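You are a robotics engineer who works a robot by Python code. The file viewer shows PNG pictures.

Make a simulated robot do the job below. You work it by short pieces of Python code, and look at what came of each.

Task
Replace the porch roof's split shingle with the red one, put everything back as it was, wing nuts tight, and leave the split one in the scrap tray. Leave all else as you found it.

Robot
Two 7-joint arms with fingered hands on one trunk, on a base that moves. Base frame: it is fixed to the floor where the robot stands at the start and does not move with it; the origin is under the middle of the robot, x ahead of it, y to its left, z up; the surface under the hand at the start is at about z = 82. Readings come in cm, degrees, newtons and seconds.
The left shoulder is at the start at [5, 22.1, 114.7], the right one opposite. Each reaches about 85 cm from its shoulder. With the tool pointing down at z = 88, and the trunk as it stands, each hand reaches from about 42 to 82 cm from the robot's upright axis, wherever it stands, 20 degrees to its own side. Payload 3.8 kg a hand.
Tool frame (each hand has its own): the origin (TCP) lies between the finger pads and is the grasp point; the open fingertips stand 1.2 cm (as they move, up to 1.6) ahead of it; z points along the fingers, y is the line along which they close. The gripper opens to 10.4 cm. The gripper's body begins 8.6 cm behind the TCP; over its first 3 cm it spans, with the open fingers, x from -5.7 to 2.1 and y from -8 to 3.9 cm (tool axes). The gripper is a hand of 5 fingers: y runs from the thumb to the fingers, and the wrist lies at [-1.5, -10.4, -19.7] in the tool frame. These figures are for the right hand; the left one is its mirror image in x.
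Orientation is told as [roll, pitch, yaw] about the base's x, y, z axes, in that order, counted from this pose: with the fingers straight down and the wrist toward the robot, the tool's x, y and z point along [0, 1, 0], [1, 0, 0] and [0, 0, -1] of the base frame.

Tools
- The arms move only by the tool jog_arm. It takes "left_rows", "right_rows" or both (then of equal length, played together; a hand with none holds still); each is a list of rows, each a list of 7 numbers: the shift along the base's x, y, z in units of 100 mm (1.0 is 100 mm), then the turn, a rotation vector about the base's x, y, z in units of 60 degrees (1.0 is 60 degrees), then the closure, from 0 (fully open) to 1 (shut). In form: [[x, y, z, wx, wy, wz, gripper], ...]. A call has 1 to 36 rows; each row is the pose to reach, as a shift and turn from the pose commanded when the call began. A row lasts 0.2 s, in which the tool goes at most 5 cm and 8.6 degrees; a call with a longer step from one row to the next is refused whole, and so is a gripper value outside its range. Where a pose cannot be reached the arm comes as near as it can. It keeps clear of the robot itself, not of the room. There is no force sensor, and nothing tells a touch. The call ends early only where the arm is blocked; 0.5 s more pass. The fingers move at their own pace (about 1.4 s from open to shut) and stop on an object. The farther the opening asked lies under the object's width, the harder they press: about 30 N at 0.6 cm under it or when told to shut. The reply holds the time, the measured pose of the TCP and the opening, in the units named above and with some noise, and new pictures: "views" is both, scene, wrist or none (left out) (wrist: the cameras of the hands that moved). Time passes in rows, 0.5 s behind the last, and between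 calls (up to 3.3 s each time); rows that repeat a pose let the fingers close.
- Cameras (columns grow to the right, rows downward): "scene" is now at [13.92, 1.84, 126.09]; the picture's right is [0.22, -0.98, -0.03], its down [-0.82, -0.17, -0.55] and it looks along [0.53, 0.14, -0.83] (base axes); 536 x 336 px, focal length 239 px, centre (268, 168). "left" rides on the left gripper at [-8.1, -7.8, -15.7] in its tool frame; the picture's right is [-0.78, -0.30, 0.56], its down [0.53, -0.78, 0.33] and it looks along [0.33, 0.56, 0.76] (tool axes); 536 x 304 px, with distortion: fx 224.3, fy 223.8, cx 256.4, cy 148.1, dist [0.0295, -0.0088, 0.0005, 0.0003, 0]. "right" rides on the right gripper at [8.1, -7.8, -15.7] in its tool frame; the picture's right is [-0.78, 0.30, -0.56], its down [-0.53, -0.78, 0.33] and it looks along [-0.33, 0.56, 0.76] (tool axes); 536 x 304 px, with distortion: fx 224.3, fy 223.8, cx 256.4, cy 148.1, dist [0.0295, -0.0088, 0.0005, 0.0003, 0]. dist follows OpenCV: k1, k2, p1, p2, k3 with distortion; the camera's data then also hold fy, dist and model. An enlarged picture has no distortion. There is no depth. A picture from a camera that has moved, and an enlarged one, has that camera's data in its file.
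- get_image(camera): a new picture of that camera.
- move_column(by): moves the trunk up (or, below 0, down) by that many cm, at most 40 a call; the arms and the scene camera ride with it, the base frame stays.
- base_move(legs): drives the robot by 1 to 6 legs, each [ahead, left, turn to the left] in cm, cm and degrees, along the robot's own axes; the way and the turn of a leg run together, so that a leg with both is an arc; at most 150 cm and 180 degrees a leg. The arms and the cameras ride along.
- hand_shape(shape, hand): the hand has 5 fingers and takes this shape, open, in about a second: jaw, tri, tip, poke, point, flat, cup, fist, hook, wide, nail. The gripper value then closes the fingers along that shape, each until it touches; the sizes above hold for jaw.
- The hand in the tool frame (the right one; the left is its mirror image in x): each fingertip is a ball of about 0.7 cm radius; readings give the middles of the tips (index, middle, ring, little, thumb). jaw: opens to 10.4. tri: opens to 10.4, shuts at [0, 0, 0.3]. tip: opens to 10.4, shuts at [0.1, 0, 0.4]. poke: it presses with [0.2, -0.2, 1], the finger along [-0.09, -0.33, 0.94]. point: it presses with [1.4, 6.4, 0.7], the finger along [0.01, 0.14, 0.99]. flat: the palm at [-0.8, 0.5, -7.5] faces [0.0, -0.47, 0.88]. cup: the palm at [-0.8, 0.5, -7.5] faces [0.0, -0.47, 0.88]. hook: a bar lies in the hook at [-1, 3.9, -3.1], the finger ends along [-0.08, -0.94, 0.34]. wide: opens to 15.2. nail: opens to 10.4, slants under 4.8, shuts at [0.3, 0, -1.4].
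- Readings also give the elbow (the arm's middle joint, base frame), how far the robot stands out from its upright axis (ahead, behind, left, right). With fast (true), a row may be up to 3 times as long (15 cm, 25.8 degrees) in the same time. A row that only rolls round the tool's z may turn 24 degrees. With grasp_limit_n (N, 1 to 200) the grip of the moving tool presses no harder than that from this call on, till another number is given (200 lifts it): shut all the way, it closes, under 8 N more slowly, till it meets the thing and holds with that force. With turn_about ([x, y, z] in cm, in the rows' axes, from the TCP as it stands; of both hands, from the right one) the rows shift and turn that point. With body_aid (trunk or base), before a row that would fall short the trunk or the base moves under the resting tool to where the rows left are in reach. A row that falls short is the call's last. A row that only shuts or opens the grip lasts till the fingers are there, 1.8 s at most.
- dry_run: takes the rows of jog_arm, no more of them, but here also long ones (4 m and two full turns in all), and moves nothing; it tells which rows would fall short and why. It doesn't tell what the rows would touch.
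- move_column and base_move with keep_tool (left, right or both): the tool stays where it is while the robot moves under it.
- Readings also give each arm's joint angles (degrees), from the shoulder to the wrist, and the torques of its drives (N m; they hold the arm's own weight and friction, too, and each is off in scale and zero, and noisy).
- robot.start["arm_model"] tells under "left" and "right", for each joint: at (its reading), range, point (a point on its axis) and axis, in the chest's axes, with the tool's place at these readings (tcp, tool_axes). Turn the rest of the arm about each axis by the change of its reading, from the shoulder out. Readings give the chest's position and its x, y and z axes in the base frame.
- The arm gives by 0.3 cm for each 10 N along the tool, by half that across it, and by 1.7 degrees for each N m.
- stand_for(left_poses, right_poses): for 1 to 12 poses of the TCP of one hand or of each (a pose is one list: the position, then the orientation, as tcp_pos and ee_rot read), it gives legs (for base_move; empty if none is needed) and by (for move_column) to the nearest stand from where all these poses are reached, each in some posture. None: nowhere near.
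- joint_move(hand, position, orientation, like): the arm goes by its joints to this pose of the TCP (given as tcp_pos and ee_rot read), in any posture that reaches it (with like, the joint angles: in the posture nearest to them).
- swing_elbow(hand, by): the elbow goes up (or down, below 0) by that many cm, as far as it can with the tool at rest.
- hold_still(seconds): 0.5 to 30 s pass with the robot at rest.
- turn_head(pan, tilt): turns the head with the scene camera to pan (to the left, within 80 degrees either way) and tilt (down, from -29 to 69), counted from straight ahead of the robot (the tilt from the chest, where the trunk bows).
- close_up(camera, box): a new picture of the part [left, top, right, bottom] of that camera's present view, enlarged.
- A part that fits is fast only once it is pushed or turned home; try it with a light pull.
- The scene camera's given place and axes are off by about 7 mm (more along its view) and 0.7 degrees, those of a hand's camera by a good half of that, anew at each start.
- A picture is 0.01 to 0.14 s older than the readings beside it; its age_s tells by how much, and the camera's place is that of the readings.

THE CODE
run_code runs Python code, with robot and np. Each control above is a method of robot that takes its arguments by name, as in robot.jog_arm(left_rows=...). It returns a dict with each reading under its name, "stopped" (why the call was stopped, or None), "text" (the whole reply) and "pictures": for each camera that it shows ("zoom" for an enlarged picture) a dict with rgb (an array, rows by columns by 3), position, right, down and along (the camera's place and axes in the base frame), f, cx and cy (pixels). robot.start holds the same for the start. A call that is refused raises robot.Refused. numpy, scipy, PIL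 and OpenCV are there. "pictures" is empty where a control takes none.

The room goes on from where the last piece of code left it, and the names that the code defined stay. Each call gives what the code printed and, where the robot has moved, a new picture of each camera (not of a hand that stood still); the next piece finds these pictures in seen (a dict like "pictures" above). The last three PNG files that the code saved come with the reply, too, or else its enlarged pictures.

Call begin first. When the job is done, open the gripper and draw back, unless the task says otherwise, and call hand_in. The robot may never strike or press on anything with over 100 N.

Request:
begin()

```text
The code runs in /workdir/runs/start0.
time: 0.0
left_tcp_pos: [48.43, 33.06, 100.32]
left_ee_rot: [0.0, 0.0, 0.1]
left_grip_width: 10.34
left_shape: jaw
left_fingertips: [[-0.65, 5.74, 0.32], [1.05, 5.92, 0.37], [2.82, 5.93, 0.01], [4.28, 5.73, -2.0], [-0.01, -5.94, 0.15]]
left_joint angles: [31.0, 54.4, 1.5, 121.4, 53.1, -96.0, 24.4]
left_joint torques: [10.09, 8.64, 5.65, 2.51, -0.3, 0.73, 0.04]
left_elbow: [14.24, 45.82, 100.12]
right_tcp_pos: [48.36, -11.51, 100.44]
right_ee_rot: [0.0, 0.1, 0.0]
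right_grip_width: 10.34
right_shape: jaw
right_fingertips: [[0.52, 5.84, 0.31], [-1.12, 5.93, 0.39], [-2.81, 5.83, 0.04], [-4.32, 5.69, -1.95], [0.0, -5.91, 0.19]]
right_joint angles: [76.1, 45.5, -57.0, 123.9, -129.4, 98.2, -116.6]
right_joint torques: [15.63, 1.21, 5.0, 0.24, -0.7, -0.43, 0.05]
right_elbow: [26.15, -41.38, 107.94]
trunk travel left (down, up): [-22.5, 23.1]
robot x, y, heading: [-0.29, 0.06, 0.0]
stands out: [56.1, 31.6, 53.8, 48.3]
chest position: [1.2, -0.03, 115.16]
chest axes: [[0.99, 0.0, -0.1411], [0.0, 1.0, 0.0], [0.1411, 0.0, 0.99]]
head pan, tilt: [12.7, 48.7]
at 0 s; pictures: scene, right, left
```

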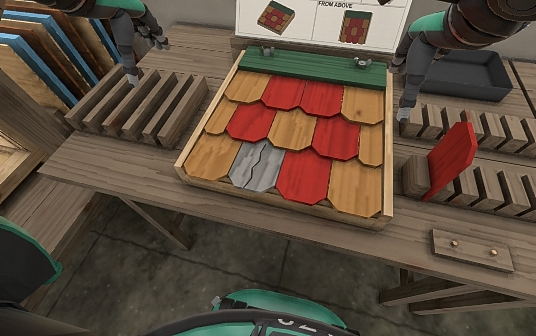

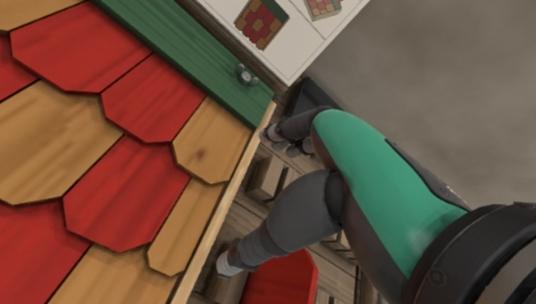

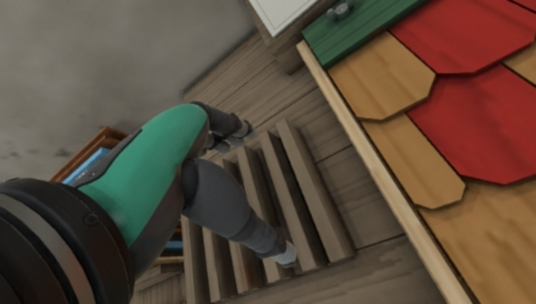

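```python
from PIL import Image
import json
print({k:v for k,v in robot.start.items() if k not in ('pictures','text')})
def save(p,name): Image.fromarray(p['rgb']).save(name)
r=robot.close_up(camera='scene',box=[220,0,420,125]); save(r['pictures']['zoom'],'a.png')
print({k:(v if k!='rgb' else v.shape) for k,v in r['pictures']['zoom'].items()})
r=robot.close_up(camera='scene',box=[160,40,420,240]); save(r['pictures']['zoom'],'b.png')
r=robot.close_up(camera='scene',box=[370,40,536,290]); save(r['pictures']['zoom'],'c.png')
```

```text
{'stopped': None, 'time': 0.0, 'left_tcp_pos': [48.43, 33.06, 100.32], 'left_ee_rot': [0.0, 0.0, 0.1], 'left_grip_width': 10.34, 'left_shape': 'jaw', 'left_fingertips': [[-0.65, 5.74, 0.32], [1.05, 5.92, 0.37], [2.82, 5.93, 0.01], [4.28, 5.73, -2.0], [-0.01, -5.94, 0.15]], 'left_joint angles': [31.0, 54.4, 1.5, 121.4, 53.1, -96.0, 24.4], 'left_joint torques': [10.09, 8.64, 5.65, 2.51, -0.3, 0.73, 0.04], 'left_elbow': [14.24, 45.82, 100.12], 'right_tcp_pos': [48.36, -11.51, 100.44], 'right_ee_rot': [0.0, 0.1, 0.0], 'right_grip_width': 10.34, 'right_shape': 'jaw', 'right_fingertips': [[0.52, 5.84, 0.31], [-1.12, 5.93, 0.39], [-2.81, 5.83, 0.04], [-4.32, 5.69, -1.95], [0.0, -5.91, 0.19]], 'right_joint angles': [76.1, 45.5, -57.0, 123.9, -129.4, 98.2, -116.6], 'right_joint torques': [15.63, 1.21, 5.0, 0.24, -0.7, -0.43, 0.05], 'right_elbow': [26.15, -41.38, 107.94], 'trunk travel left (down, up)': [-22.5, 23.1], 'robot x, y, heading': [-0.29, 0.06, 0.0], 'stands out': [56.1, 31.6, 53.8, 48.3], 'chest position': [1.2, -0.03, 115.16], 'chest axes': [[0.99, 0.0, -0.1411], [0.0, 1.0, 0.0], [0.1411, 0.0, 0.99]], 'head pan, tilt': [12.7, 48.7], 'arm_model': {'left': {'at': [31.02, 54.43, 1.49, 121.39, 53.08, -95.97, 24.41], 'range': [[-66.0, 170.0],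 [-23.0, 147.0], [-147.0, 147.0], [2.0, 144.0], [-164.0, 164.0], [-115.0, 115.0], [-172.0, 172.0]], 'point': [[3.97, 15.2, 0.02], [3.97, 22.1, 0.02], [6.6, 29.23, -4.34], [15.23, 45.9, -12.95], [23.23, 43.67, -5.88], [35.84, 34.51, 10.06], [39.74, 34.51, 6.18]], 'axis': [[0.0, -1.0, 0.0], [0.8569, 0.0, 0.5155], [-0.2999, -0.8134, 0.4984], [0.4415, -0.5815, -0.6833], [-0.5657, 0.4107, -0.715], [-0.2915, -0.9108, -0.2925], [-0.7083, 0.0, 0.7059]], 'slides': [False, False, False, False, False, False, False], 'tcp': [48.96, 33.01, -7.99], 'tool_axes': [[-0.0002, 1.0, -0.0002], [0.99, 0.0002, 0.1408], [0.1408, -0.0002, -0.99]]}, 'right': {'at': [76.11, 45.54, -56.98, 123.88, -129.35, 98.15, -116.56], 'range': [[-66.0, 170.0], [-23.0, 147.0], [-147.0, 147.0], [2.0, 144.0], [-164.0, 164.0], [-115.0, 115.0], [-172.0, 172.0]], 'point': [[3.97, -15.21, 0.02], [3.97, -22.12, 0.02], [9.93, -28.37, -1.45], [25.93, -41.22, -3.74], [31.0, -32.71, 0.82], [35.72, -12.97, 10.05], [39.62, -12.96, 6.17]], 'axis': [[0.0, -1.0, 0.0], [-0.2398, 0.0, -0.9708], [0.68, -0.7137, -0.168], [-0.1765, -0.3817, 0.9073], [0.2118, 0.8854, 0.4138], [-0.6313, 0.4471, -0.6336], [0.7084, 0.0001, -0.7058]], 'slides': [False, False, False, False, False, False, False], 'tcp': [48.84, -11.46, -8.0], 'tool_axes': [[-0.0001, 1.0, 0.0001], [0.99, 0.0, 0.141], [0.141, 0.0001, -0.99]]}}}
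{'position': array([ 13.92,   1.84, 126.09]), 'right': array([ 0.2175, -0.9756, -0.0309]), 'down': array([-0.8191, -0.1652, -0.5494]), 'along': array([ 0.5309,  0.1448, -0.835 ]), 'f': 640.2, 'cx': 128.6, 'cy': 450.2, 'age_s': 0.023, 'rgb': (336, 536, 3)}
at 0 s; pictures: a.png, b.png, c.png
```

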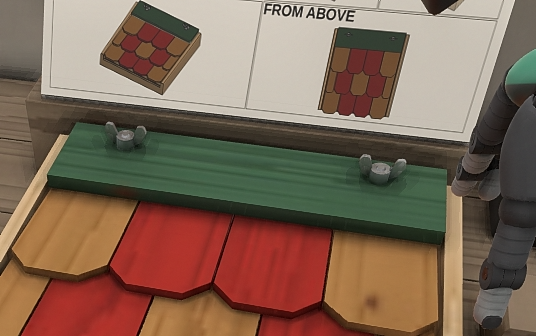

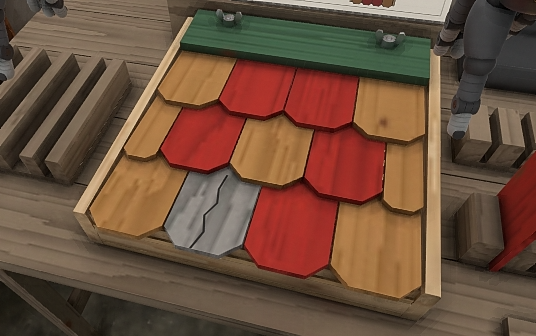

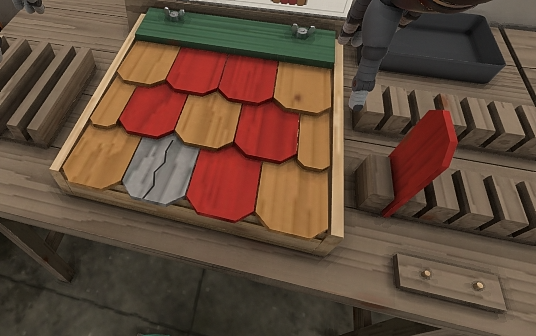

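```python
r=robot.turn_head(pan=10,tilt=25); save(r['pictures']['scene'],'a.png')
print(r['text'])
```

```text
time: 1.3
left_tcp_pos: [48.43, 33.06, 100.32]
left_ee_rot: [0.0, 0.0, 0.1]
left_grip_width: 10.34
left_shape: jaw
left_fingertips: [[-0.65, 5.74, 0.32], [1.05, 5.92, 0.37], [2.82, 5.93, 0.01], [4.28, 5.73, -2.0], [-0.01, -5.94, 0.15]]
left_joint angles: [31.0, 54.4, 1.5, 121.4, 53.1, -96.0, 24.4]
left_joint torques: [10.35, 8.34, 5.71, 2.43, -0.31, 0.73, 0.03]
left_elbow: [14.24, 45.82, 100.12]
right_tcp_pos: [48.36, -11.51, 100.44]
right_ee_rot: [0.0, 0.1, 0.0]
right_grip_width: 10.34
right_shape: jaw
right_fingertips: [[0.52, 5.84, 0.31], [-1.12, 5.93, 0.39], [-2.81, 5.83, 0.04], [-4.32, 5.69, -1.95], [0.0, -5.91, 0.19]]
right_joint angles: [76.1, 45.5, -57.0, 123.9, -129.4, 98.2, -116.6]
right_joint torques: [15.67, 1.11, 4.9, 0.24, -0.69, -0.44, 0.05]
right_elbow: [26.15, -41.38, 107.94]
trunk travel left (down, up): [-22.5, 23.1]
robot x, y, heading: [-0.29, 0.06, 0.0]
stands out: [56.1, 31.6, 53.8, 48.3]
chest position: [1.2, -0.03, 115.16]
chest axes: [[0.99, 0.0, -0.1411], [0.0, 1.0, 0.0], [0.1411, 0.0, 0.99]]
head pan, tilt: [10.1, 25.1]
at 1 s; pictures: scene, a.png
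```

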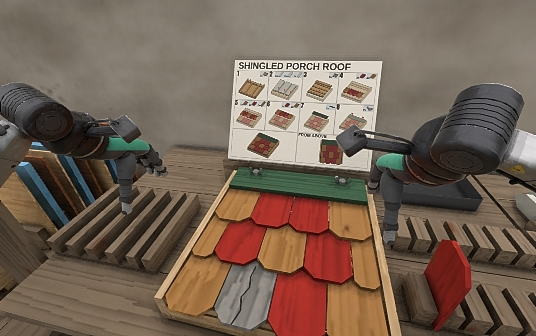

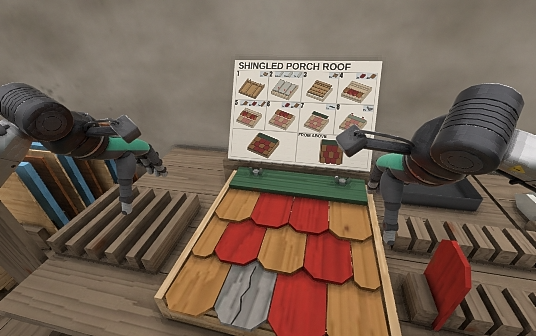

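```python
def zoom(cam,box,name,scale=1):
    r=robot.close_up(camera=cam,box=box); p=r['pictures']['zoom']
    im=Image.fromarray(p['rgb'])
    if scale!=1: im=im.resize((int(im.width*scale),int(im.height*scale)),Image.LANCZOS)
    im.save(name); return p
zoom('scene',[228,56,388,168],'a.png',2)
zoom('scene',[230,68,310,135],'b.png',2)
zoom('scene',[300,68,380,135],'c.png',2)
```

```text
at 1 s; pictures: a.png, b.png, c.png
```

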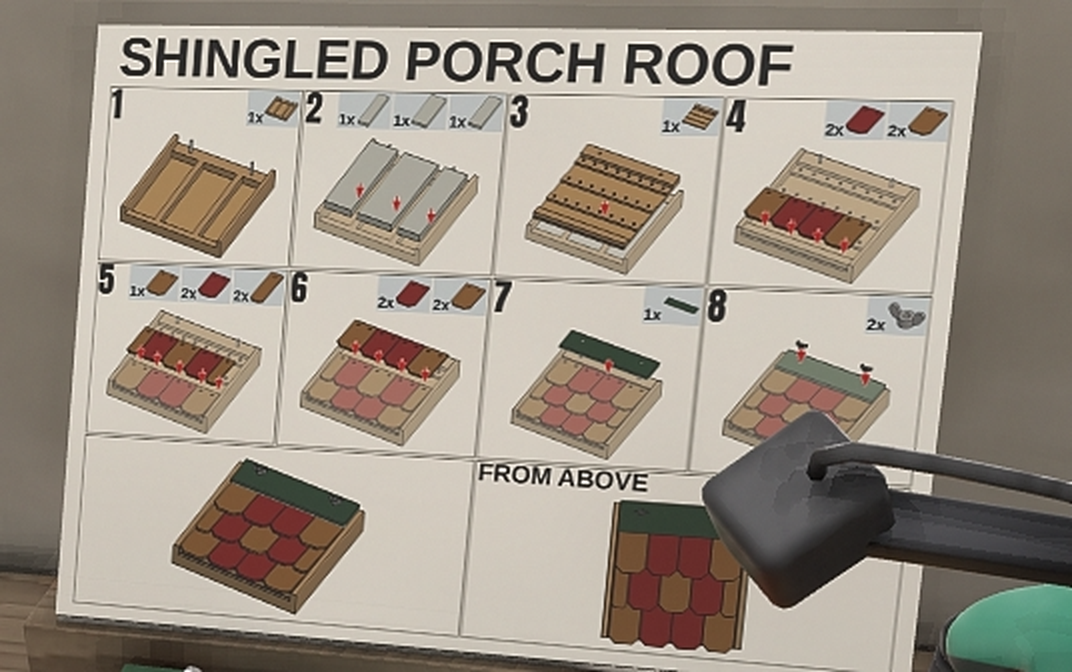

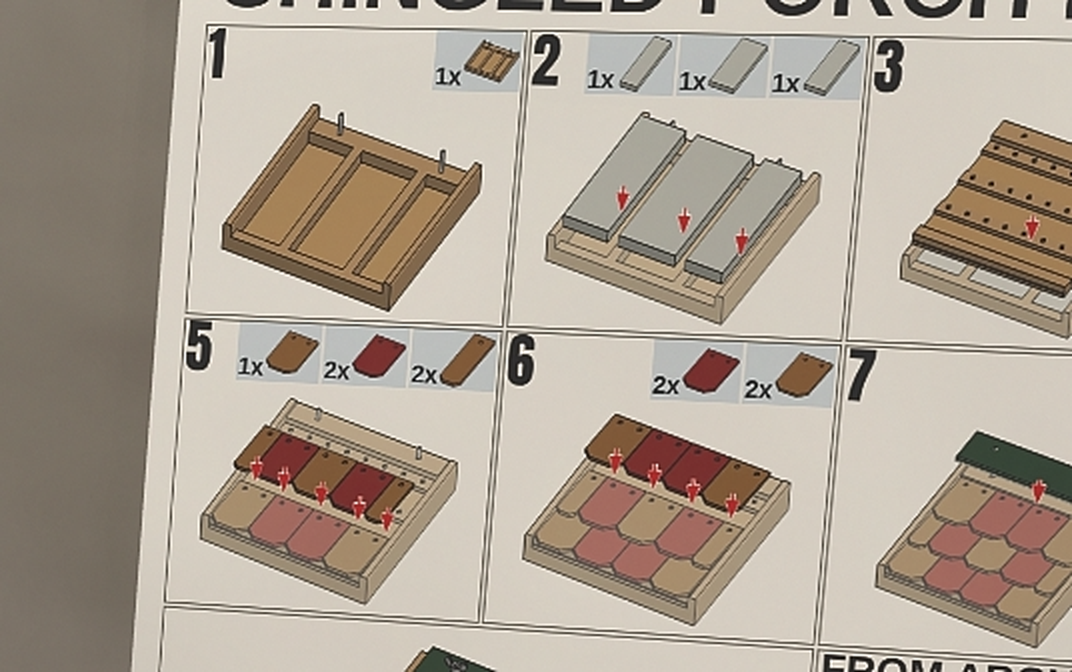

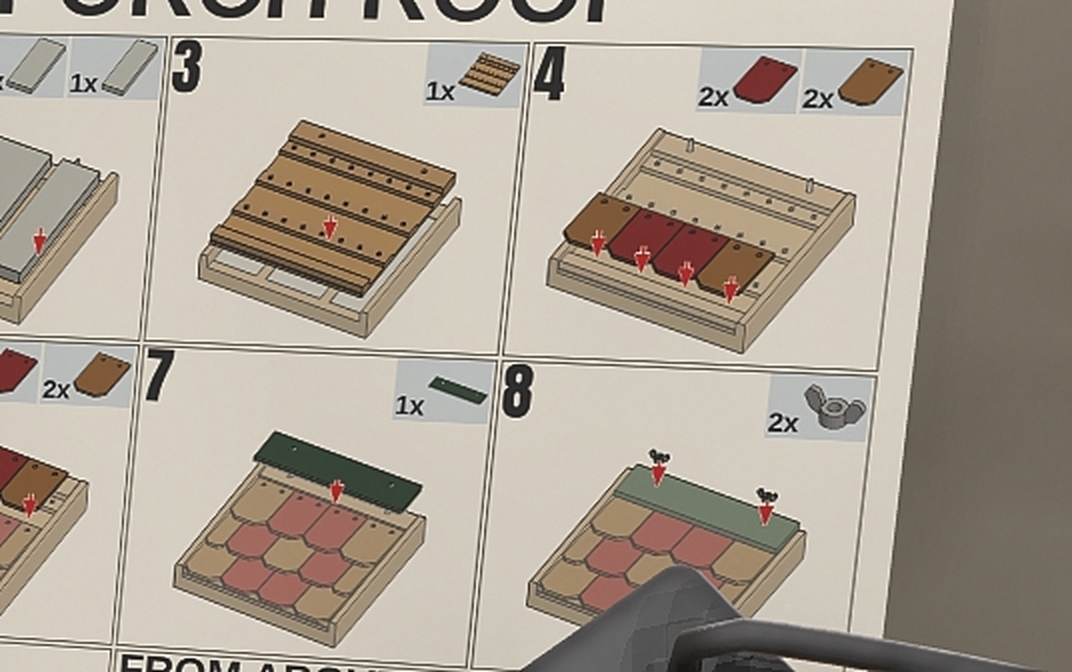

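```python
r=robot.turn_head(pan=-30,tilt=40); save(r['pictures']['scene'],'a.png'); pR=r['pictures']['scene']
r=robot.turn_head(pan=45,tilt=40); save(r['pictures']['scene'],'b.png'); pL=r['pictures']['scene']
r=robot.turn_head(pan=10,tilt=45); pC=r['pictures']['scene']
```

```text
at 6 s; pictures: scene, a.png, b.png
```

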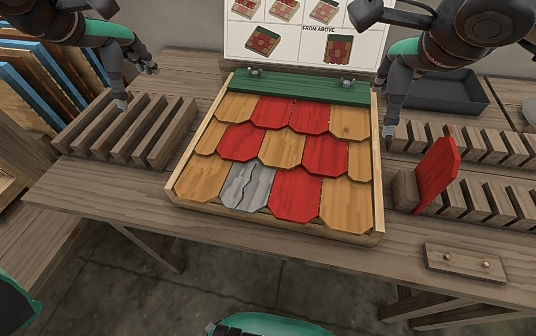

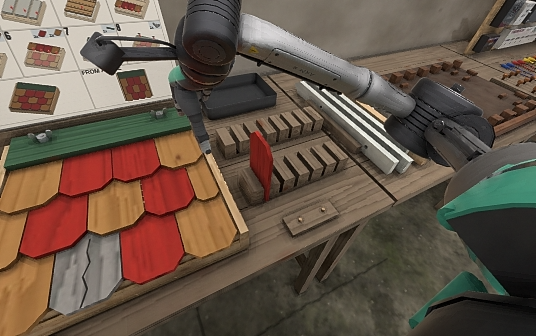

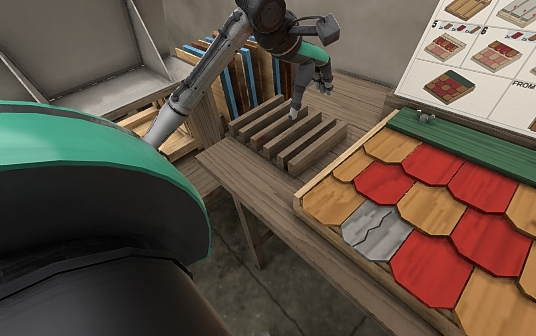

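```python
import cv2
from scipy.spatial.transform import Rotation as Rot
np.set_printoptions(precision=2,suppress=True,linewidth=160)
def ray(p,u,v):
    if 'dist' in p and p['dist'] is not None and np.any(np.array(p['dist'])!=0):
        K=np.array([[p['f'],0,p['cx']],[0,p.get('fy',p['f']),p['cy']],[0,0,1.]])
        x,y=cv2.undistortPoints(np.array([[[u,v]]],float),K,np.array(p['dist'],float))[0,0]
    else:
        x=(u-p['cx'])/p['f']; y=(v-p['cy'])/p.get('fy',p['f'])
    d=np.array(p['along'])+x*np.array(p['right'])+y*np.array(p['down'])
    return np.array(p['position'],float), d/np.linalg.norm(d)
def onz(p,u,v,z):
    o,d=ray(p,u,v); return o+d*(z-o[2])/d[2]
def onplane(p,u,v,P0,n):
    o,d=ray(p,u,v); return o+d*np.dot(np.array(P0)-o,n)/np.dot(d,n)
def proj(p,X):
    X=np.atleast_2d(X)-np.array(p['position'])
    c=np.stack([X@p['right'],X@p['down'],X@p['along']],1)
    x=c[:,0]/c[:,2]; y=c[:,1]/c[:,2]
    if 'dist' in p and p['dist'] is not None:
        k1,k2,p1,p2,k3=p['dist']; r2=x*x+y*y; s=1+k1*r2+k2*r2**2+k3*r2**3
        x,y=x*s+2*p1*x*y+p2*(r2+2*x*x), y*s+p1*(r2+2*y*y)+2*p2*x*y
    return np.stack([p['cx']+p['f']*x,p['cy']+p.get('fy',p['f'])*y],1)
def tri(obs):
    A=np.zeros((3,3));b=np.zeros(3); rs=[]
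    for p,u,v in obs:
        o,d=ray(p,u,v); M=np.eye(3)-np.outer(d,d); A+=M;b+=M@o; rs.append((o,M))
    X=np.linalg.solve(A,b)
    return X,[round(float(np.linalg.norm(M@(X-o))),2) for o,M in rs]
print({k:v for k,v in robot.start['pictures']['right'].items() if k!='rgb'})
for n,(u,v) in dict(tblcornerL=(22,199),tbledge=(300,268),roofFL=(175,208),roofFR=(378,247),rackL_fl=(54,153),rackL_fr=(161,171),pegbFL=(428,271),pegbFR=(505,287),rack1FL=(395,211),rack2FL=(388,152),trayFL=(405,108),trayFR=(483,116)).items():
    print(n,onz(pC,u,v,82))
print(pC['position'],pR['position'],pL['position'])
```

```text
{'position': array([ 40.59,  -3.31, 116.22]), 'right': array([ 0.29, -0.78,  0.56]), 'down': array([-0.78, -0.53, -0.33]), 'along': array([ 0.56, -0.34, -0.76]), 'f': 224.3, 'cx': 256.4, 'cy': 148.1, 'fy': 223.8, 'dist': array([ 0.03, -0.01,  0.  ,  0.  ,  0.  ]), 'model': 'radial', 'age_s': 0.025}
tblcornerL [30.67 60.36 82.  ]
tbledge [26.45 -0.99 82.  ]
roofFL [34.05 25.95 82.  ]
roofFR [ 32.55 -14.84  82.  ]
rackL_fl [43.73 62.83 82.  ]
rackL_fr [42.68 33.18 82.  ]
pegbFL [ 29.67 -22.91  82.  ]
pegbFR [ 29.13 -34.8   82.  ]
rack1FL [ 40.67 -18.92  82.  ]
rack2FL [ 56.76 -19.46  82.  ]
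trayFL [ 74.41 -26.12  82.  ]
trayFR [ 73.9  -46.08  82.  ]
[ 14.43   1.53 126.59] [ 13.85  -4.57 127.44] [ 12.43   6.45 127.64]
at 6 s; pictures: none, as the robot has not moved
```

```python
z1=zoom('scene',[160,55,400,255],'a.png',2)
r=robot.move_column(by=15); print(r['text'])
r=robot.turn_head(pan=5,tilt=50)
```

```text
time: 8.5
left_tcp_pos: [48.53, 33.07, 115.17]
left_ee_rot: [-0.2, 0.3, -0.1]
left_grip_width: 10.34
left_shape: jaw
left_fingertips: [[-0.65, 5.74, 0.32], [1.05, 5.92, 0.37], [2.82, 5.93, 0.01], [4.28, 5.73, -2.0], [-0.01, -5.94, 0.15]]
left_joint angles: [31.5, 53.9, -7.4, 113.9, 51.6, -92.4, 23.4]
left_joint torques: [11.86, 8.39, 6.0, 2.83, -0.21, 0.66, 0.11]
left_elbow: [12.93, 45.47, 116.93]
right_tcp_pos: [48.42, -11.46, 115.3]
right_ee_rot: [-0.1, 0.2, 0.0]
right_grip_width: 10.34
right_shape: jaw
right_fingertips: [[0.52, 5.84, 0.31], [-1.12, 5.93, 0.39], [-2.81, 5.83, 0.04], [-4.32, 5.69, -1.95], [0.0, -5.91, 0.19]]
right_joint angles: [79.4, 46.4, -69.2, 116.4, -125.6, 89.2, -116.0]
right_joint torques: [17.27, 0.34, 5.49, -0.62, -0.63, -0.37, -0.01]
right_elbow: [23.69, -41.13, 126.86]
trunk travel left (down, up): [-37.5, 8.1]
robot x, y, heading: [-0.29, 0.06, 0.0]
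stands out: [56.1, 31.6, 53.3, 48.4]
chest position: [-2.39, 0.09, 130.41]
chest axes: [[0.9998, 0.0, -0.0195], [0.0, 1.0, -0.0001], [0.0195, 0.0001, 0.9998]]
head pan, tilt: [10.1, 44.9]
at 10 s; pictures: scene, right, left, a.png
```

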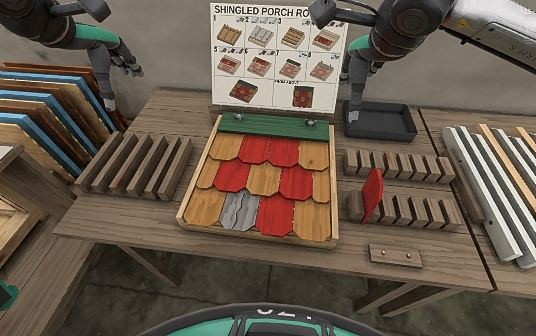

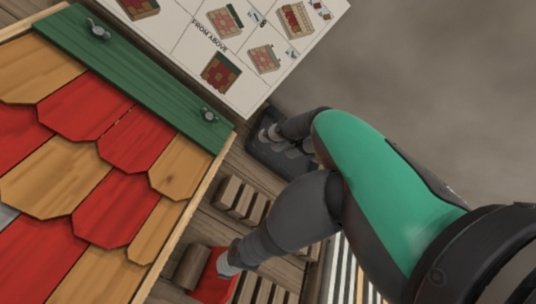

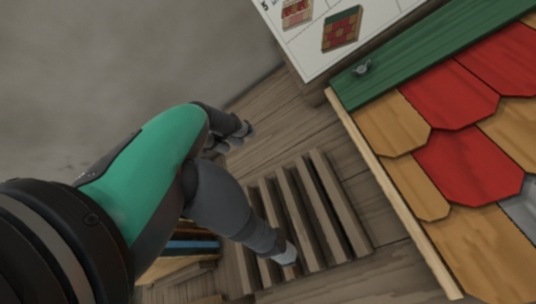

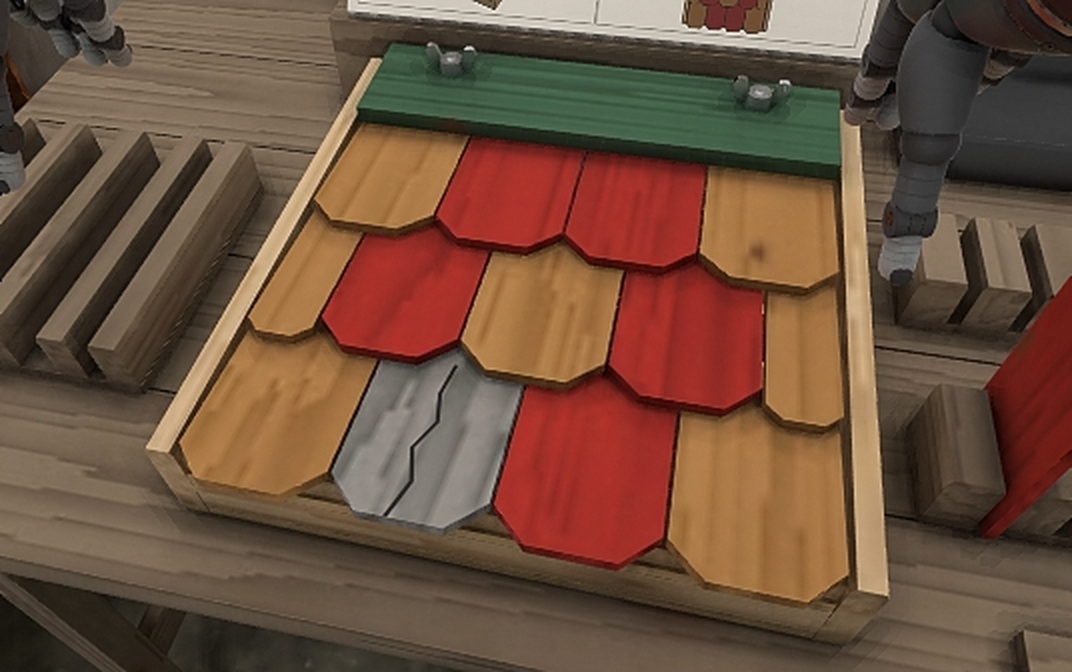

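```python
def scl(p,s):
    q=dict(p); q['f']=p['f']*s; q['cx']=(p['cx']+.5)*s-.5; q['cy']=(p['cy']+.5)*s-.5
    if 'fy' in p: q['fy']=p['fy']*s
    q['rgb']=np.array(Image.fromarray(p['rgb']).resize((int(p['rgb'].shape[1]*s),int(p['rgb'].shape[0]*s)),Image.LANCZOS))
    return q
def zoom(cam,box,name=None,scale=1):
    p=robot.close_up(camera=cam,box=[int(round(b)) for b in box])['pictures']['zoom']
    if scale!=1: p=scl(p,scale)
    if name: save(p,name)
    return p
z1=scl(z1,2)
z2=zoom('scene',[165,105,355,255],'a.png',2)
z3=zoom('right',[0,0,300,304],'b.png',2)
z4=zoom('left',[280,0,536,304],'c.png',2)
for z in (z2,z3,z4): print({k:(v if k!='rgb' else v.shape) for k,v in z.items()})
```

```text
{'position': array([  8.99,   0.71, 142.58]), 'right': array([ 0.09, -1.  , -0.  ]), 'down': array([-0.78, -0.07, -0.63]), 'along': array([ 0.62,  0.06, -0.78]), 'f': 1070.2, 'cx': 572.3, 'cy': 282.7, 'age_s': 0.018, 'rgb': (672, 1072, 3)}
{'position': array([ 40.6 ,  -3.33, 131.03]), 'right': array([ 0.3 , -0.78,  0.56]), 'down': array([-0.78, -0.54, -0.33]), 'along': array([ 0.55, -0.33, -0.76]), 'f': 456.8, 'cx': 557.7, 'cy': 299.3, 'age_s': 0.019, 'rgb': (612, 1072, 3)}
{'position': array([ 40.69,  24.9 , 131.12]), 'right': array([-0.3 , -0.78, -0.56]), 'down': array([-0.78,  0.54, -0.33]), 'along': array([ 0.55,  0.33, -0.76]), 'f': 456.4, 'cx': 515.3, 'cy': 299.1, 'age_s': 0.027, 'rgb': (612, 1072, 3)}
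at 10 s; pictures: a.png, b.png, c.png
```

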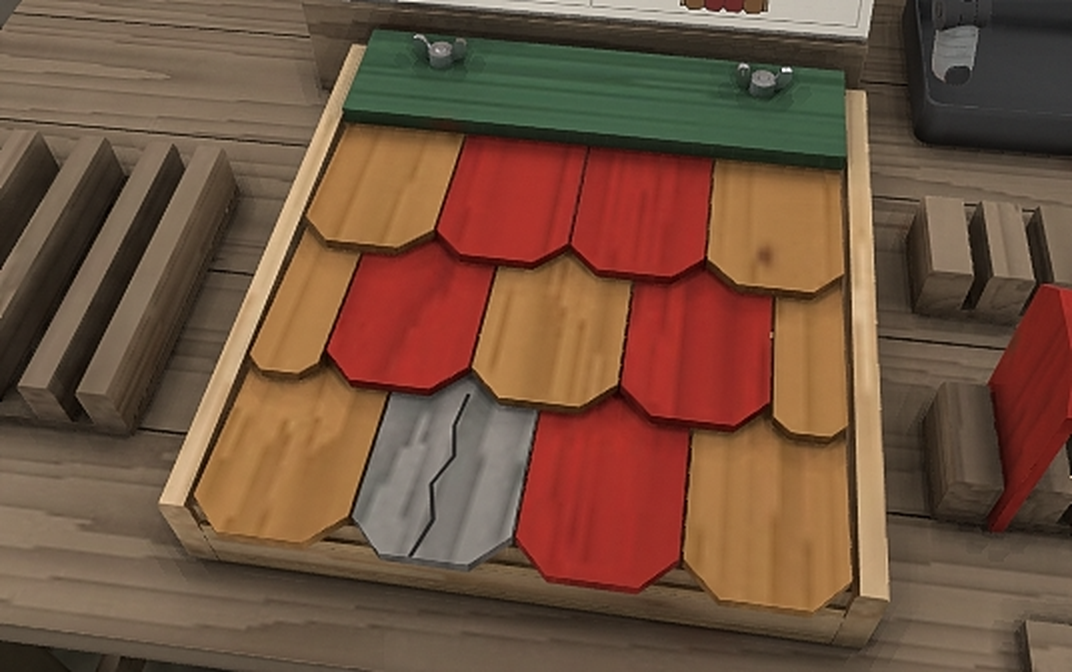

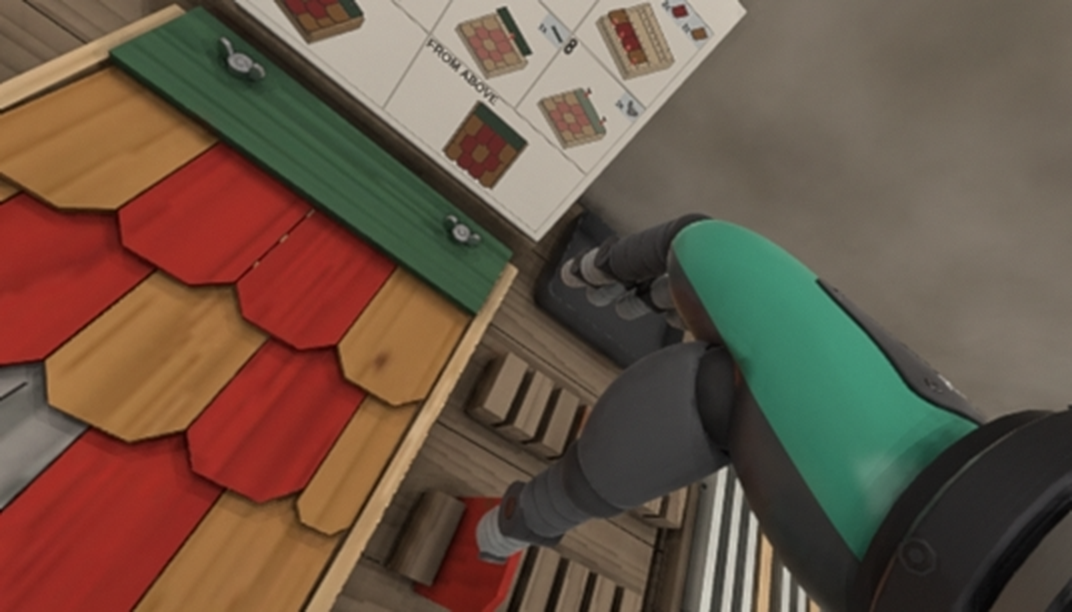

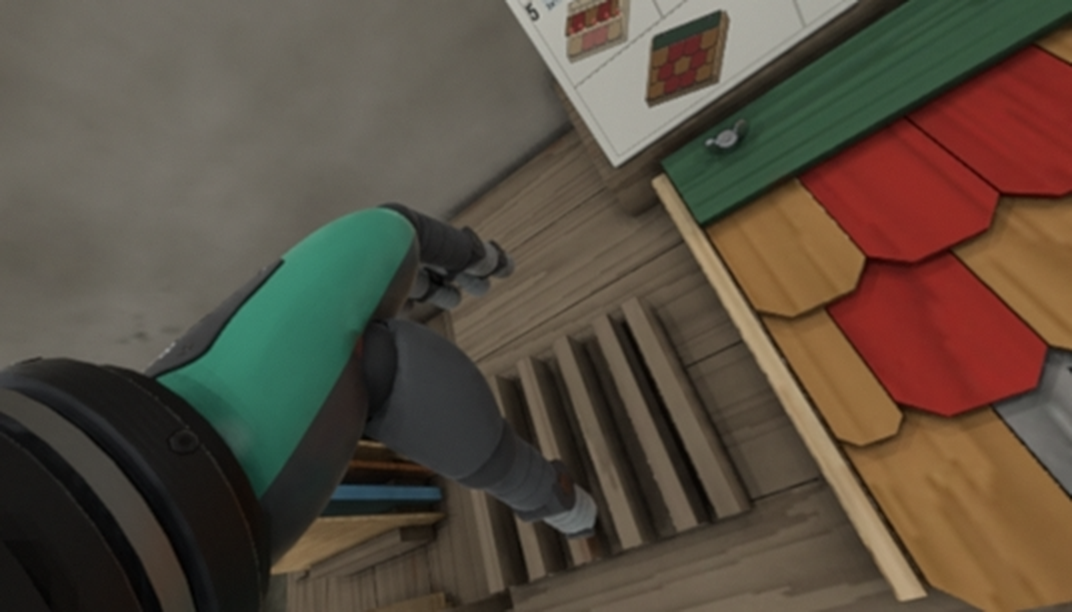

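```python
pts={
'nutL':[(z1,451,57),(z2,440,48),(z3,241,63),(z4,727,138)],
'nutR':[(z1,762,91),(z2,763,76),(z3,461,233)],
'ridgeBL':[(z1,391,44),(z2,374,31),(z3,198,7),(z4,661,161)],
'ridgeFL':[(z1,358,107),(z2,343,108),(z3,110,51),(z4,700,222)],
'ridgeBR':[(z1,840,91),(z2,844,71),(z3,512,252)],
'ridgeFR':[(z1,840,163),(z2,844,156),(z3,475,311)],
'T2 tipL':[(z1,459,235),(z2,462,256),(z3,192,284),(z4,866,257)],
'T2 tipR':[(z1,526,245),(z2,531,262),(z3,234,281),(z4,916,262)],
'M3 tipL':[(z1,487,372),(z2,501,399),(z3,49,404)],
'M3 tipR':[(z1,563,384),(z2,580,406),(z3,128,441)],
'M2 tipR':[(z1,417,358),(z2,430,389),(z4,948,414)],
'M2 tipL':[(z1,344,345),(z2,352,381),(z4,900,403)],
'railFL':[(z1,147,449),(z2,160,500),(z4,897,600)],
'railBL':[(z1,371,58),(z2,352,45),(z3,176,5),(z4,652,181)],
'railFR':[(z1,888,596),(z2,889,599)],
'B2 tipL':[(z1,354,517),(z2,381,558)],
'B2 tipR':[(z1,442,531),(z2,469,567)],
'rackL FR bottom':[(z1,139,389),(z2,129,434),(z4,750,511)],
'rackL BR top':[(z1,246,143),(z2,221,148),(z4,637,297)],
'knot':[(z1,757,250),(z2,765,257),(z3,381,359)],
}
for k,o in pts.items(): print(k,*tri(o))
```

```text
nutL [70.2  15.72 92.35] [0.11, 0.16, 0.07, 0.05]
nutR [68.46 -7.58 92.68] [0.18, 0.27, 0.1]
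ridgeBL [73.31 21.44 91.27] [0.18, 0.04, 0.06, 0.19]
ridgeFL [64.78 21.94 91.05] [0.16, 0.08, 0.08, 0.11]
ridgeBR [ 71.2  -13.6   91.38] [0.12, 0.21, 0.1]
ridgeFR [ 62.38 -12.9   91.46] [0.07, 0.17, 0.13]
T2 tipL [55.28 11.52 86.27] [1.54, 1.0, 3.76, 1.46]
T2 tipR [55.68  7.92 85.26] [1.4, 0.7, 1.75, 2.68]
M3 tipL [41.77  7.82 90.51] [0.12, 0.11, 0.14]
M3 tipR [41.52  3.3  90.65] [0.16, 0.19, 0.03]
M2 tipR [44.46 14.02 85.95] [1.21, 1.27, 2.45]
M2 tipL [45.   17.95 86.63] [0.24, 0.23, 0.21]
railFL [34.6  25.94 88.91] [0.07, 0.1, 0.08]
railBL [72.95 23.21 90.06] [0.15, 0.1, 0.09, 0.13]
railFR [ 32.76 -13.92  88.1 ] [0.01, 0.01]
B2 tipL [31.83 12.82 90.05] [0.05, 0.05]
B2 tipR [31.37  8.06 90.92] [0.05, 0.05]
rackL FR bottom [42.12 32.3  82.92] [0.1, 0.13, 0.09]
rackL BR top [63.02 30.95 88.13] [0.14, 0.16, 0.24]
knot [53.94 -7.52 90.47] [0.08, 0.12, 0.04]
at 10 s; pictures: none, as the robot has not moved
```

```python
z5=zoom('scene',[335,140,475,275],'a.png',2)
z6=zoom('scene',[70,115,215,215],'b.png',2)
z7=zoom('scene',[215,170,305,240],'c.png',2)
```

```text
at 10 s; pictures: a.png, b.png, c.png
```

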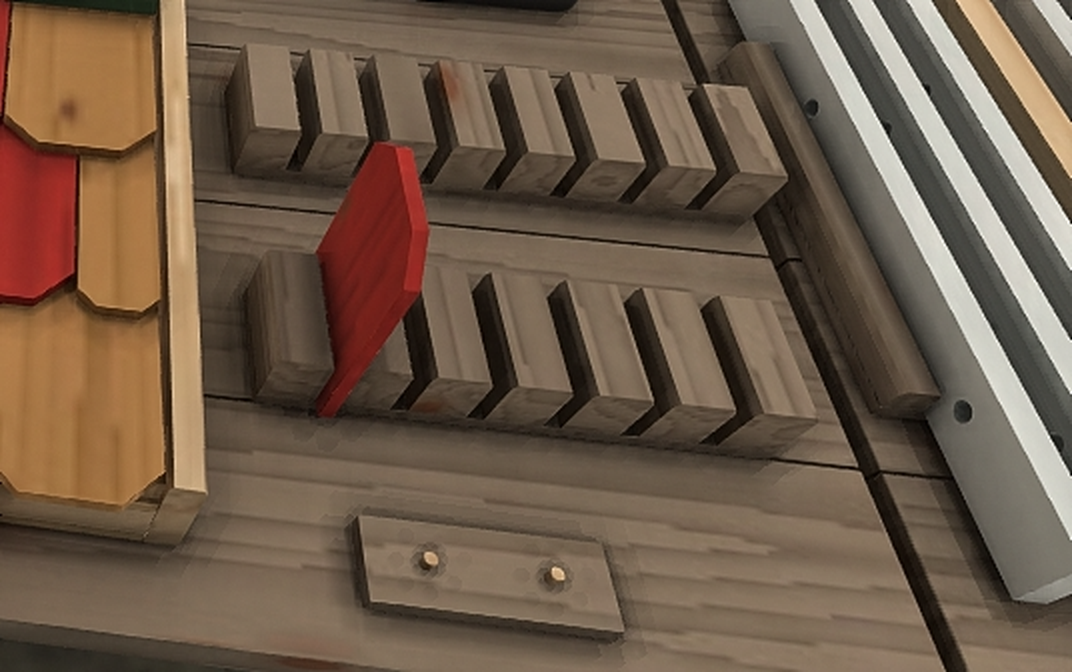

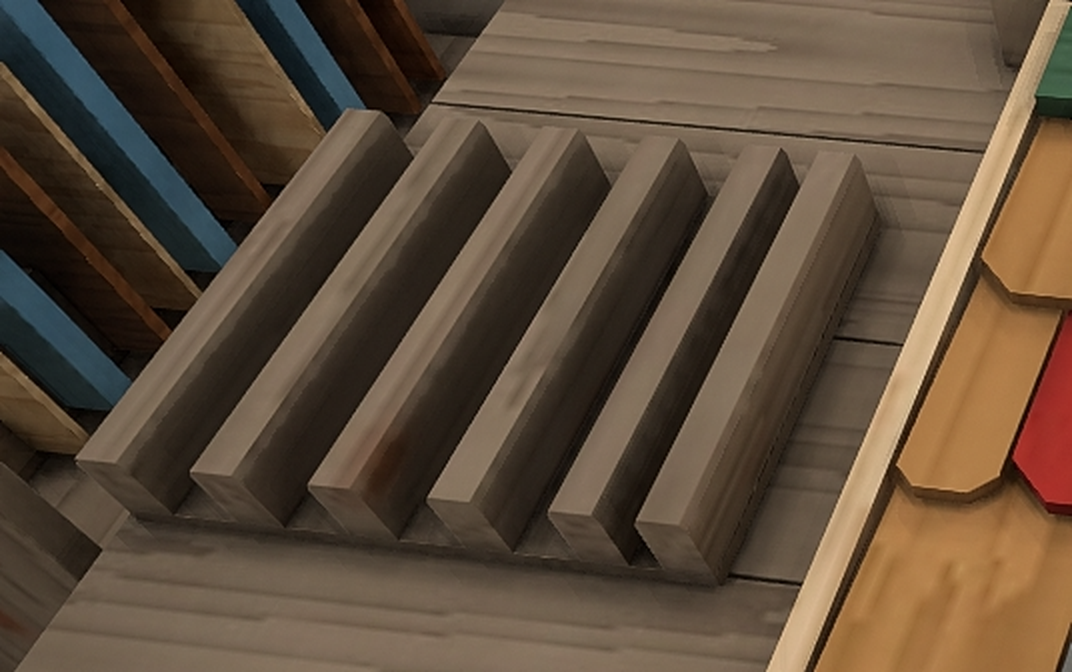

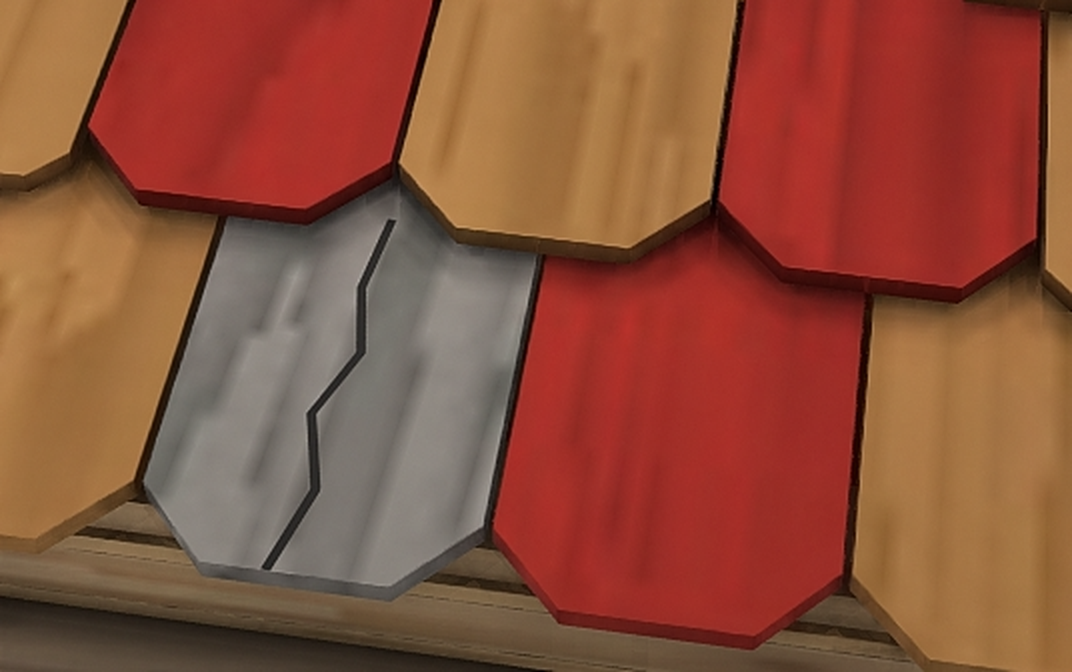

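```python
R0=np.array([[0,1,0],[1,0,0],[0,0,-1.]]).T
def rpy2R(r): return Rot.from_euler('xyz',r,degrees=True).as_matrix()@R0
def R2rpy(R): return Rot.from_matrix(R@R0.T).as_euler('xyz',degrees=True)
def Rz(a): return Rot.from_euler('z',a,degrees=True).as_matrix()
def Ry(a): return Rot.from_euler('y',a,degrees=True).as_matrix()
def Rx(a): return Rot.from_euler('x',a,degrees=True).as_matrix()
S={'last':None}
CMD={'left':None,'right':None}; GRIP={'left':0.,'right':0.}
def meas(h,r=None):
    r=r or S['last']; return np.array(r[h+'_tcp_pos'],float), rpy2R(r[h+'_ee_rot'])
def sync(r,hands=('left','right')):
    S['last']=r
    for h in hands: CMD[h]=meas(h,r)
def st(h,r=None):
    r=r or S['last']
    print(h,'t',r['time'],'pos',r[h+'_tcp_pos'],'rot',r[h+'_ee_rot'],'w',r[h+'_grip_width'],'q',r[h+'_joint angles'],'stopped',r['stopped'])
def mkrows(h,wps,step=3.0,astep=7.5,start=None):
    p0,Rs=start or CMD[h]; rows=[]; pp,Rp,gp=p0,Rs,GRIP[h]
    for w in wps:
        p=pp if w[0] is None else np.array(w[0],float); R=Rp if w[1] is None else w[1]
        g=gp if len(w)<3 or w[2] is None else w[2]
        rv=Rot.from_matrix(R@Rp.T).as_rotvec()
        n=max(1,int(np.ceil(np.linalg.norm(p-pp)/step-1e-6)),int(np.ceil(np.degrees(np.linalg.norm(rv))/astep-1e-6)))
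        for i in range(1,n+1):
            s=i/n; rows.append((pp+(p-pp)*s,Rot.from_rotvec(rv*s).as_matrix()@Rp,g))
        pp,Rp,gp=p,R,g
    return rows
def torows(base,rows):
    p0,Rs=base
    return [[float(x) for x in (*((p-p0)/10),*(np.degrees(Rot.from_matrix(R@Rs.T).as_rotvec())/60),g)] for p,R,g in rows]
def play(h,rows,quiet=False,**kw):
    i=0
    while i<len(rows):
        ch=rows[i:i+36]
        # keep chunk's total turn under 170 deg
        k=len(ch)
        for j,(p,R,g) in enumerate(ch):
            if np.degrees(Rot.from_matrix(R@CMD[h][1].T).magnitude())>170: k=j;break
        ch=ch[:k]; i+=k
        r=robot.jog_arm(**{h+'_rows':torows(CMD[h],ch)},**kw); S['last']=r
        GRIP[h]=ch[-1][2]
        if r['stopped']:
            print('STOPPED',r['stopped']); print(r['text'][:600]); CMD[h]=meas(h,r); st(h); raise RuntimeError('stopped')
        CMD[h]=(ch[-1][0].copy(),ch[-1][1].copy())
    if not quiet: st(h)
    return r
def go(h,p=None,R=None,g=None,step=3.0,astep=7.5,**kw): return play(h,mkrows(h,[(p,R,g)],step,astep),**kw)
def path(h,wps,step=3.0,astep=7.5,**kw): return play(h,mkrows(h,wps,step,astep),**kw)
def rel(h,d,**kw): return go(h,CMD[h][0]+np.array(d,float),**kw)
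def grip(h,g,**kw): return play(h,[(CMD[h][0],CMD[h][1],g)],**kw)
def dry(h,wps,step=8,astep=25):
    rows=mkrows(h,wps,step,astep)
    r=robot.dry_run(**{h+'_rows':torows(CMD[h],rows)}); print(len(rows),'rows:',r['text']); return r
r=robot.hold_still(seconds=0.5); sync(r); st('left'); st('right'); print(r['robot x, y, heading'])
z8=zoom('scene',[205,85,345,150],'a.png',2)
r=robot.turn_head(pan=80,tilt=45); save(r['pictures']['scene'],'b.png')
r=robot.turn_head(pan=-80,tilt=45); save(r['pictures']['scene'],'c.png')
r=robot.turn_head(pan=5,tilt=45)
```

```text
left t 10.1 pos [48.3, 33.12, 115.35] rot [-0.2, 0.2, 0.0] w 10.34 q [31.6, 53.9, -7.4, 113.9, 51.7, -92.5, 23.4] stopped None
right t 10.1 pos [48.36, -11.47, 115.42] rot [-0.1, 0.2, 0.0] w 10.34 q [79.5, 46.4, -69.1, 116.3, -125.6, 89.3, -116.1] stopped None
[-0.29, 0.06, 0.0]
at 17 s; pictures: scene, a.png, b.png, c.png
```

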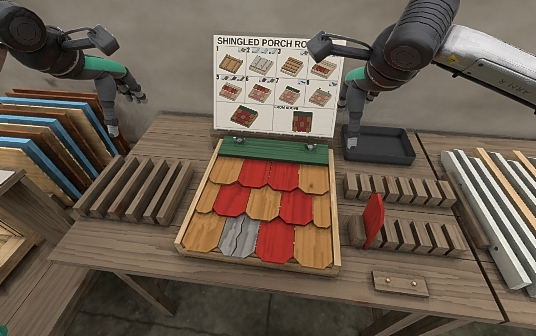

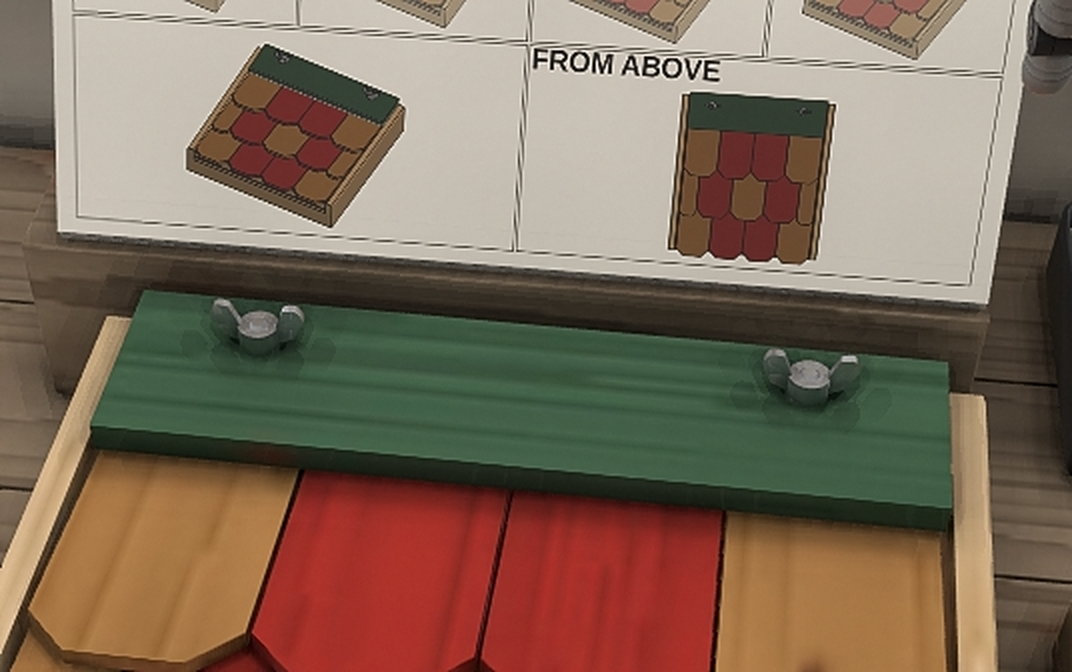

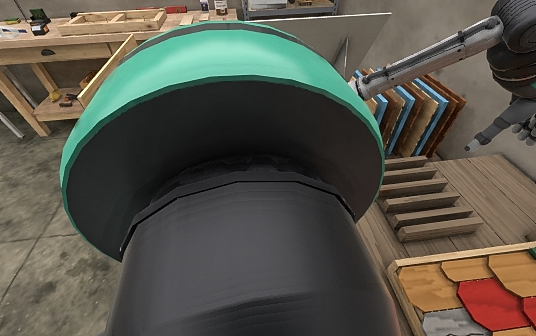

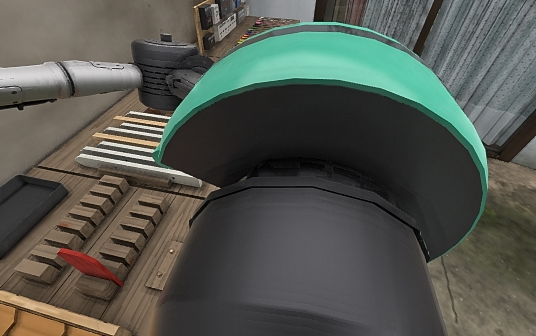

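```python
r=robot.base_move(legs=[[-35,0,0]]); sync(r); print(r['robot x, y, heading'],r['stopped'])
r=robot.move_column(by=-35); sync(r); print(r['text'])
r=robot.turn_head(pan=5,tilt=0); p=r['pictures']['scene']; print(p['position'],p['along'])
```

```text
[-35.11, 0.15, 0.1] None
time: 24.6
left_tcp_pos: [13.36, 32.9, 80.57]
left_ee_rot: [0.1, 0.0, -0.1]
left_grip_width: 10.34
left_shape: jaw
left_fingertips: [[-0.65, 5.74, 0.32], [1.05, 5.92, 0.37], [2.82, 5.93, 0.01], [4.28, 5.73, -2.0], [-0.01, -5.94, 0.15]]
left_joint angles: [34.3, 61.8, 26.0, 136.4, 67.8, -102.2, 30.4]
left_joint torques: [6.27, 9.44, 4.58, 0.22, -0.5, 0.78, 0.02]
left_elbow: [-17.05, 48.45, 77.87]
right_tcp_pos: [13.14, -11.28, 80.49]
right_ee_rot: [0.0, 0.1, 0.0]
right_grip_width: 10.34
right_shape: jaw
right_fingertips: [[0.52, 5.84, 0.31], [-1.12, 5.93, 0.39], [-2.81, 5.83, 0.04], [-4.32, 5.69, -1.95], [0.0, -5.91, 0.19]]
right_joint angles: [103.2, 49.5, -54.1, 139.0, -116.2, 107.8, -105.1]
right_joint torques: [12.72, 1.26, 3.99, -1.53, -0.78, -0.36, 0.02]
right_elbow: [-0.72, -42.72, 86.88]
trunk travel left (down, up): [-2.5, 43.2]
robot x, y, heading: [-35.09, 0.15, 0.1]
stands out: [56.0, 33.6, 56.3, 49.3]
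chest position: [-24.68, -0.08, 92.03]
chest axes: [[0.8855, 0.0, -0.4646], [0.0, 1.0, 0.0], [0.4646, 0.0, 0.8855]]
head pan, tilt: [5.0, 45.0]
[ -3.67   0.85 104.56] [ 0.88  0.09 -0.46]
at 26 s; pictures: scene, right, left
```

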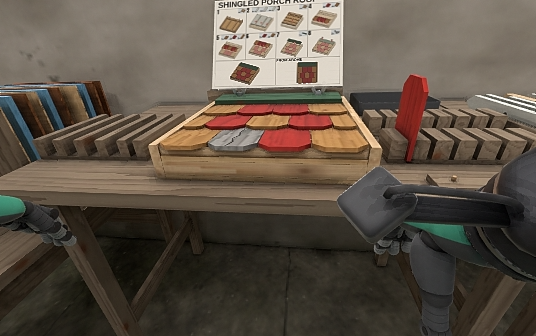

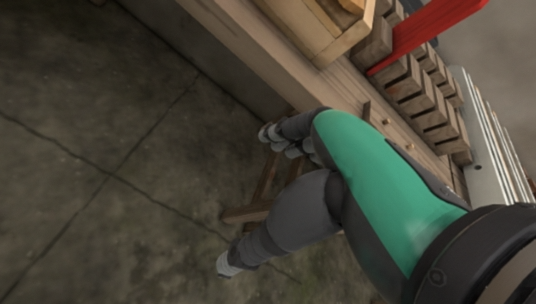

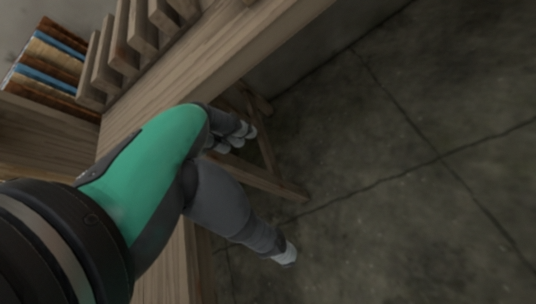

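```python
z9=zoom('scene',[150,80,275,185],'a.png',2)
z10=zoom('scene',[255,80,385,185],'b.png',2)
z11=zoom('scene',[365,65,525,195],'c.png',2)
```

```text
at 26 s; pictures: a.png, b.png, c.png
```

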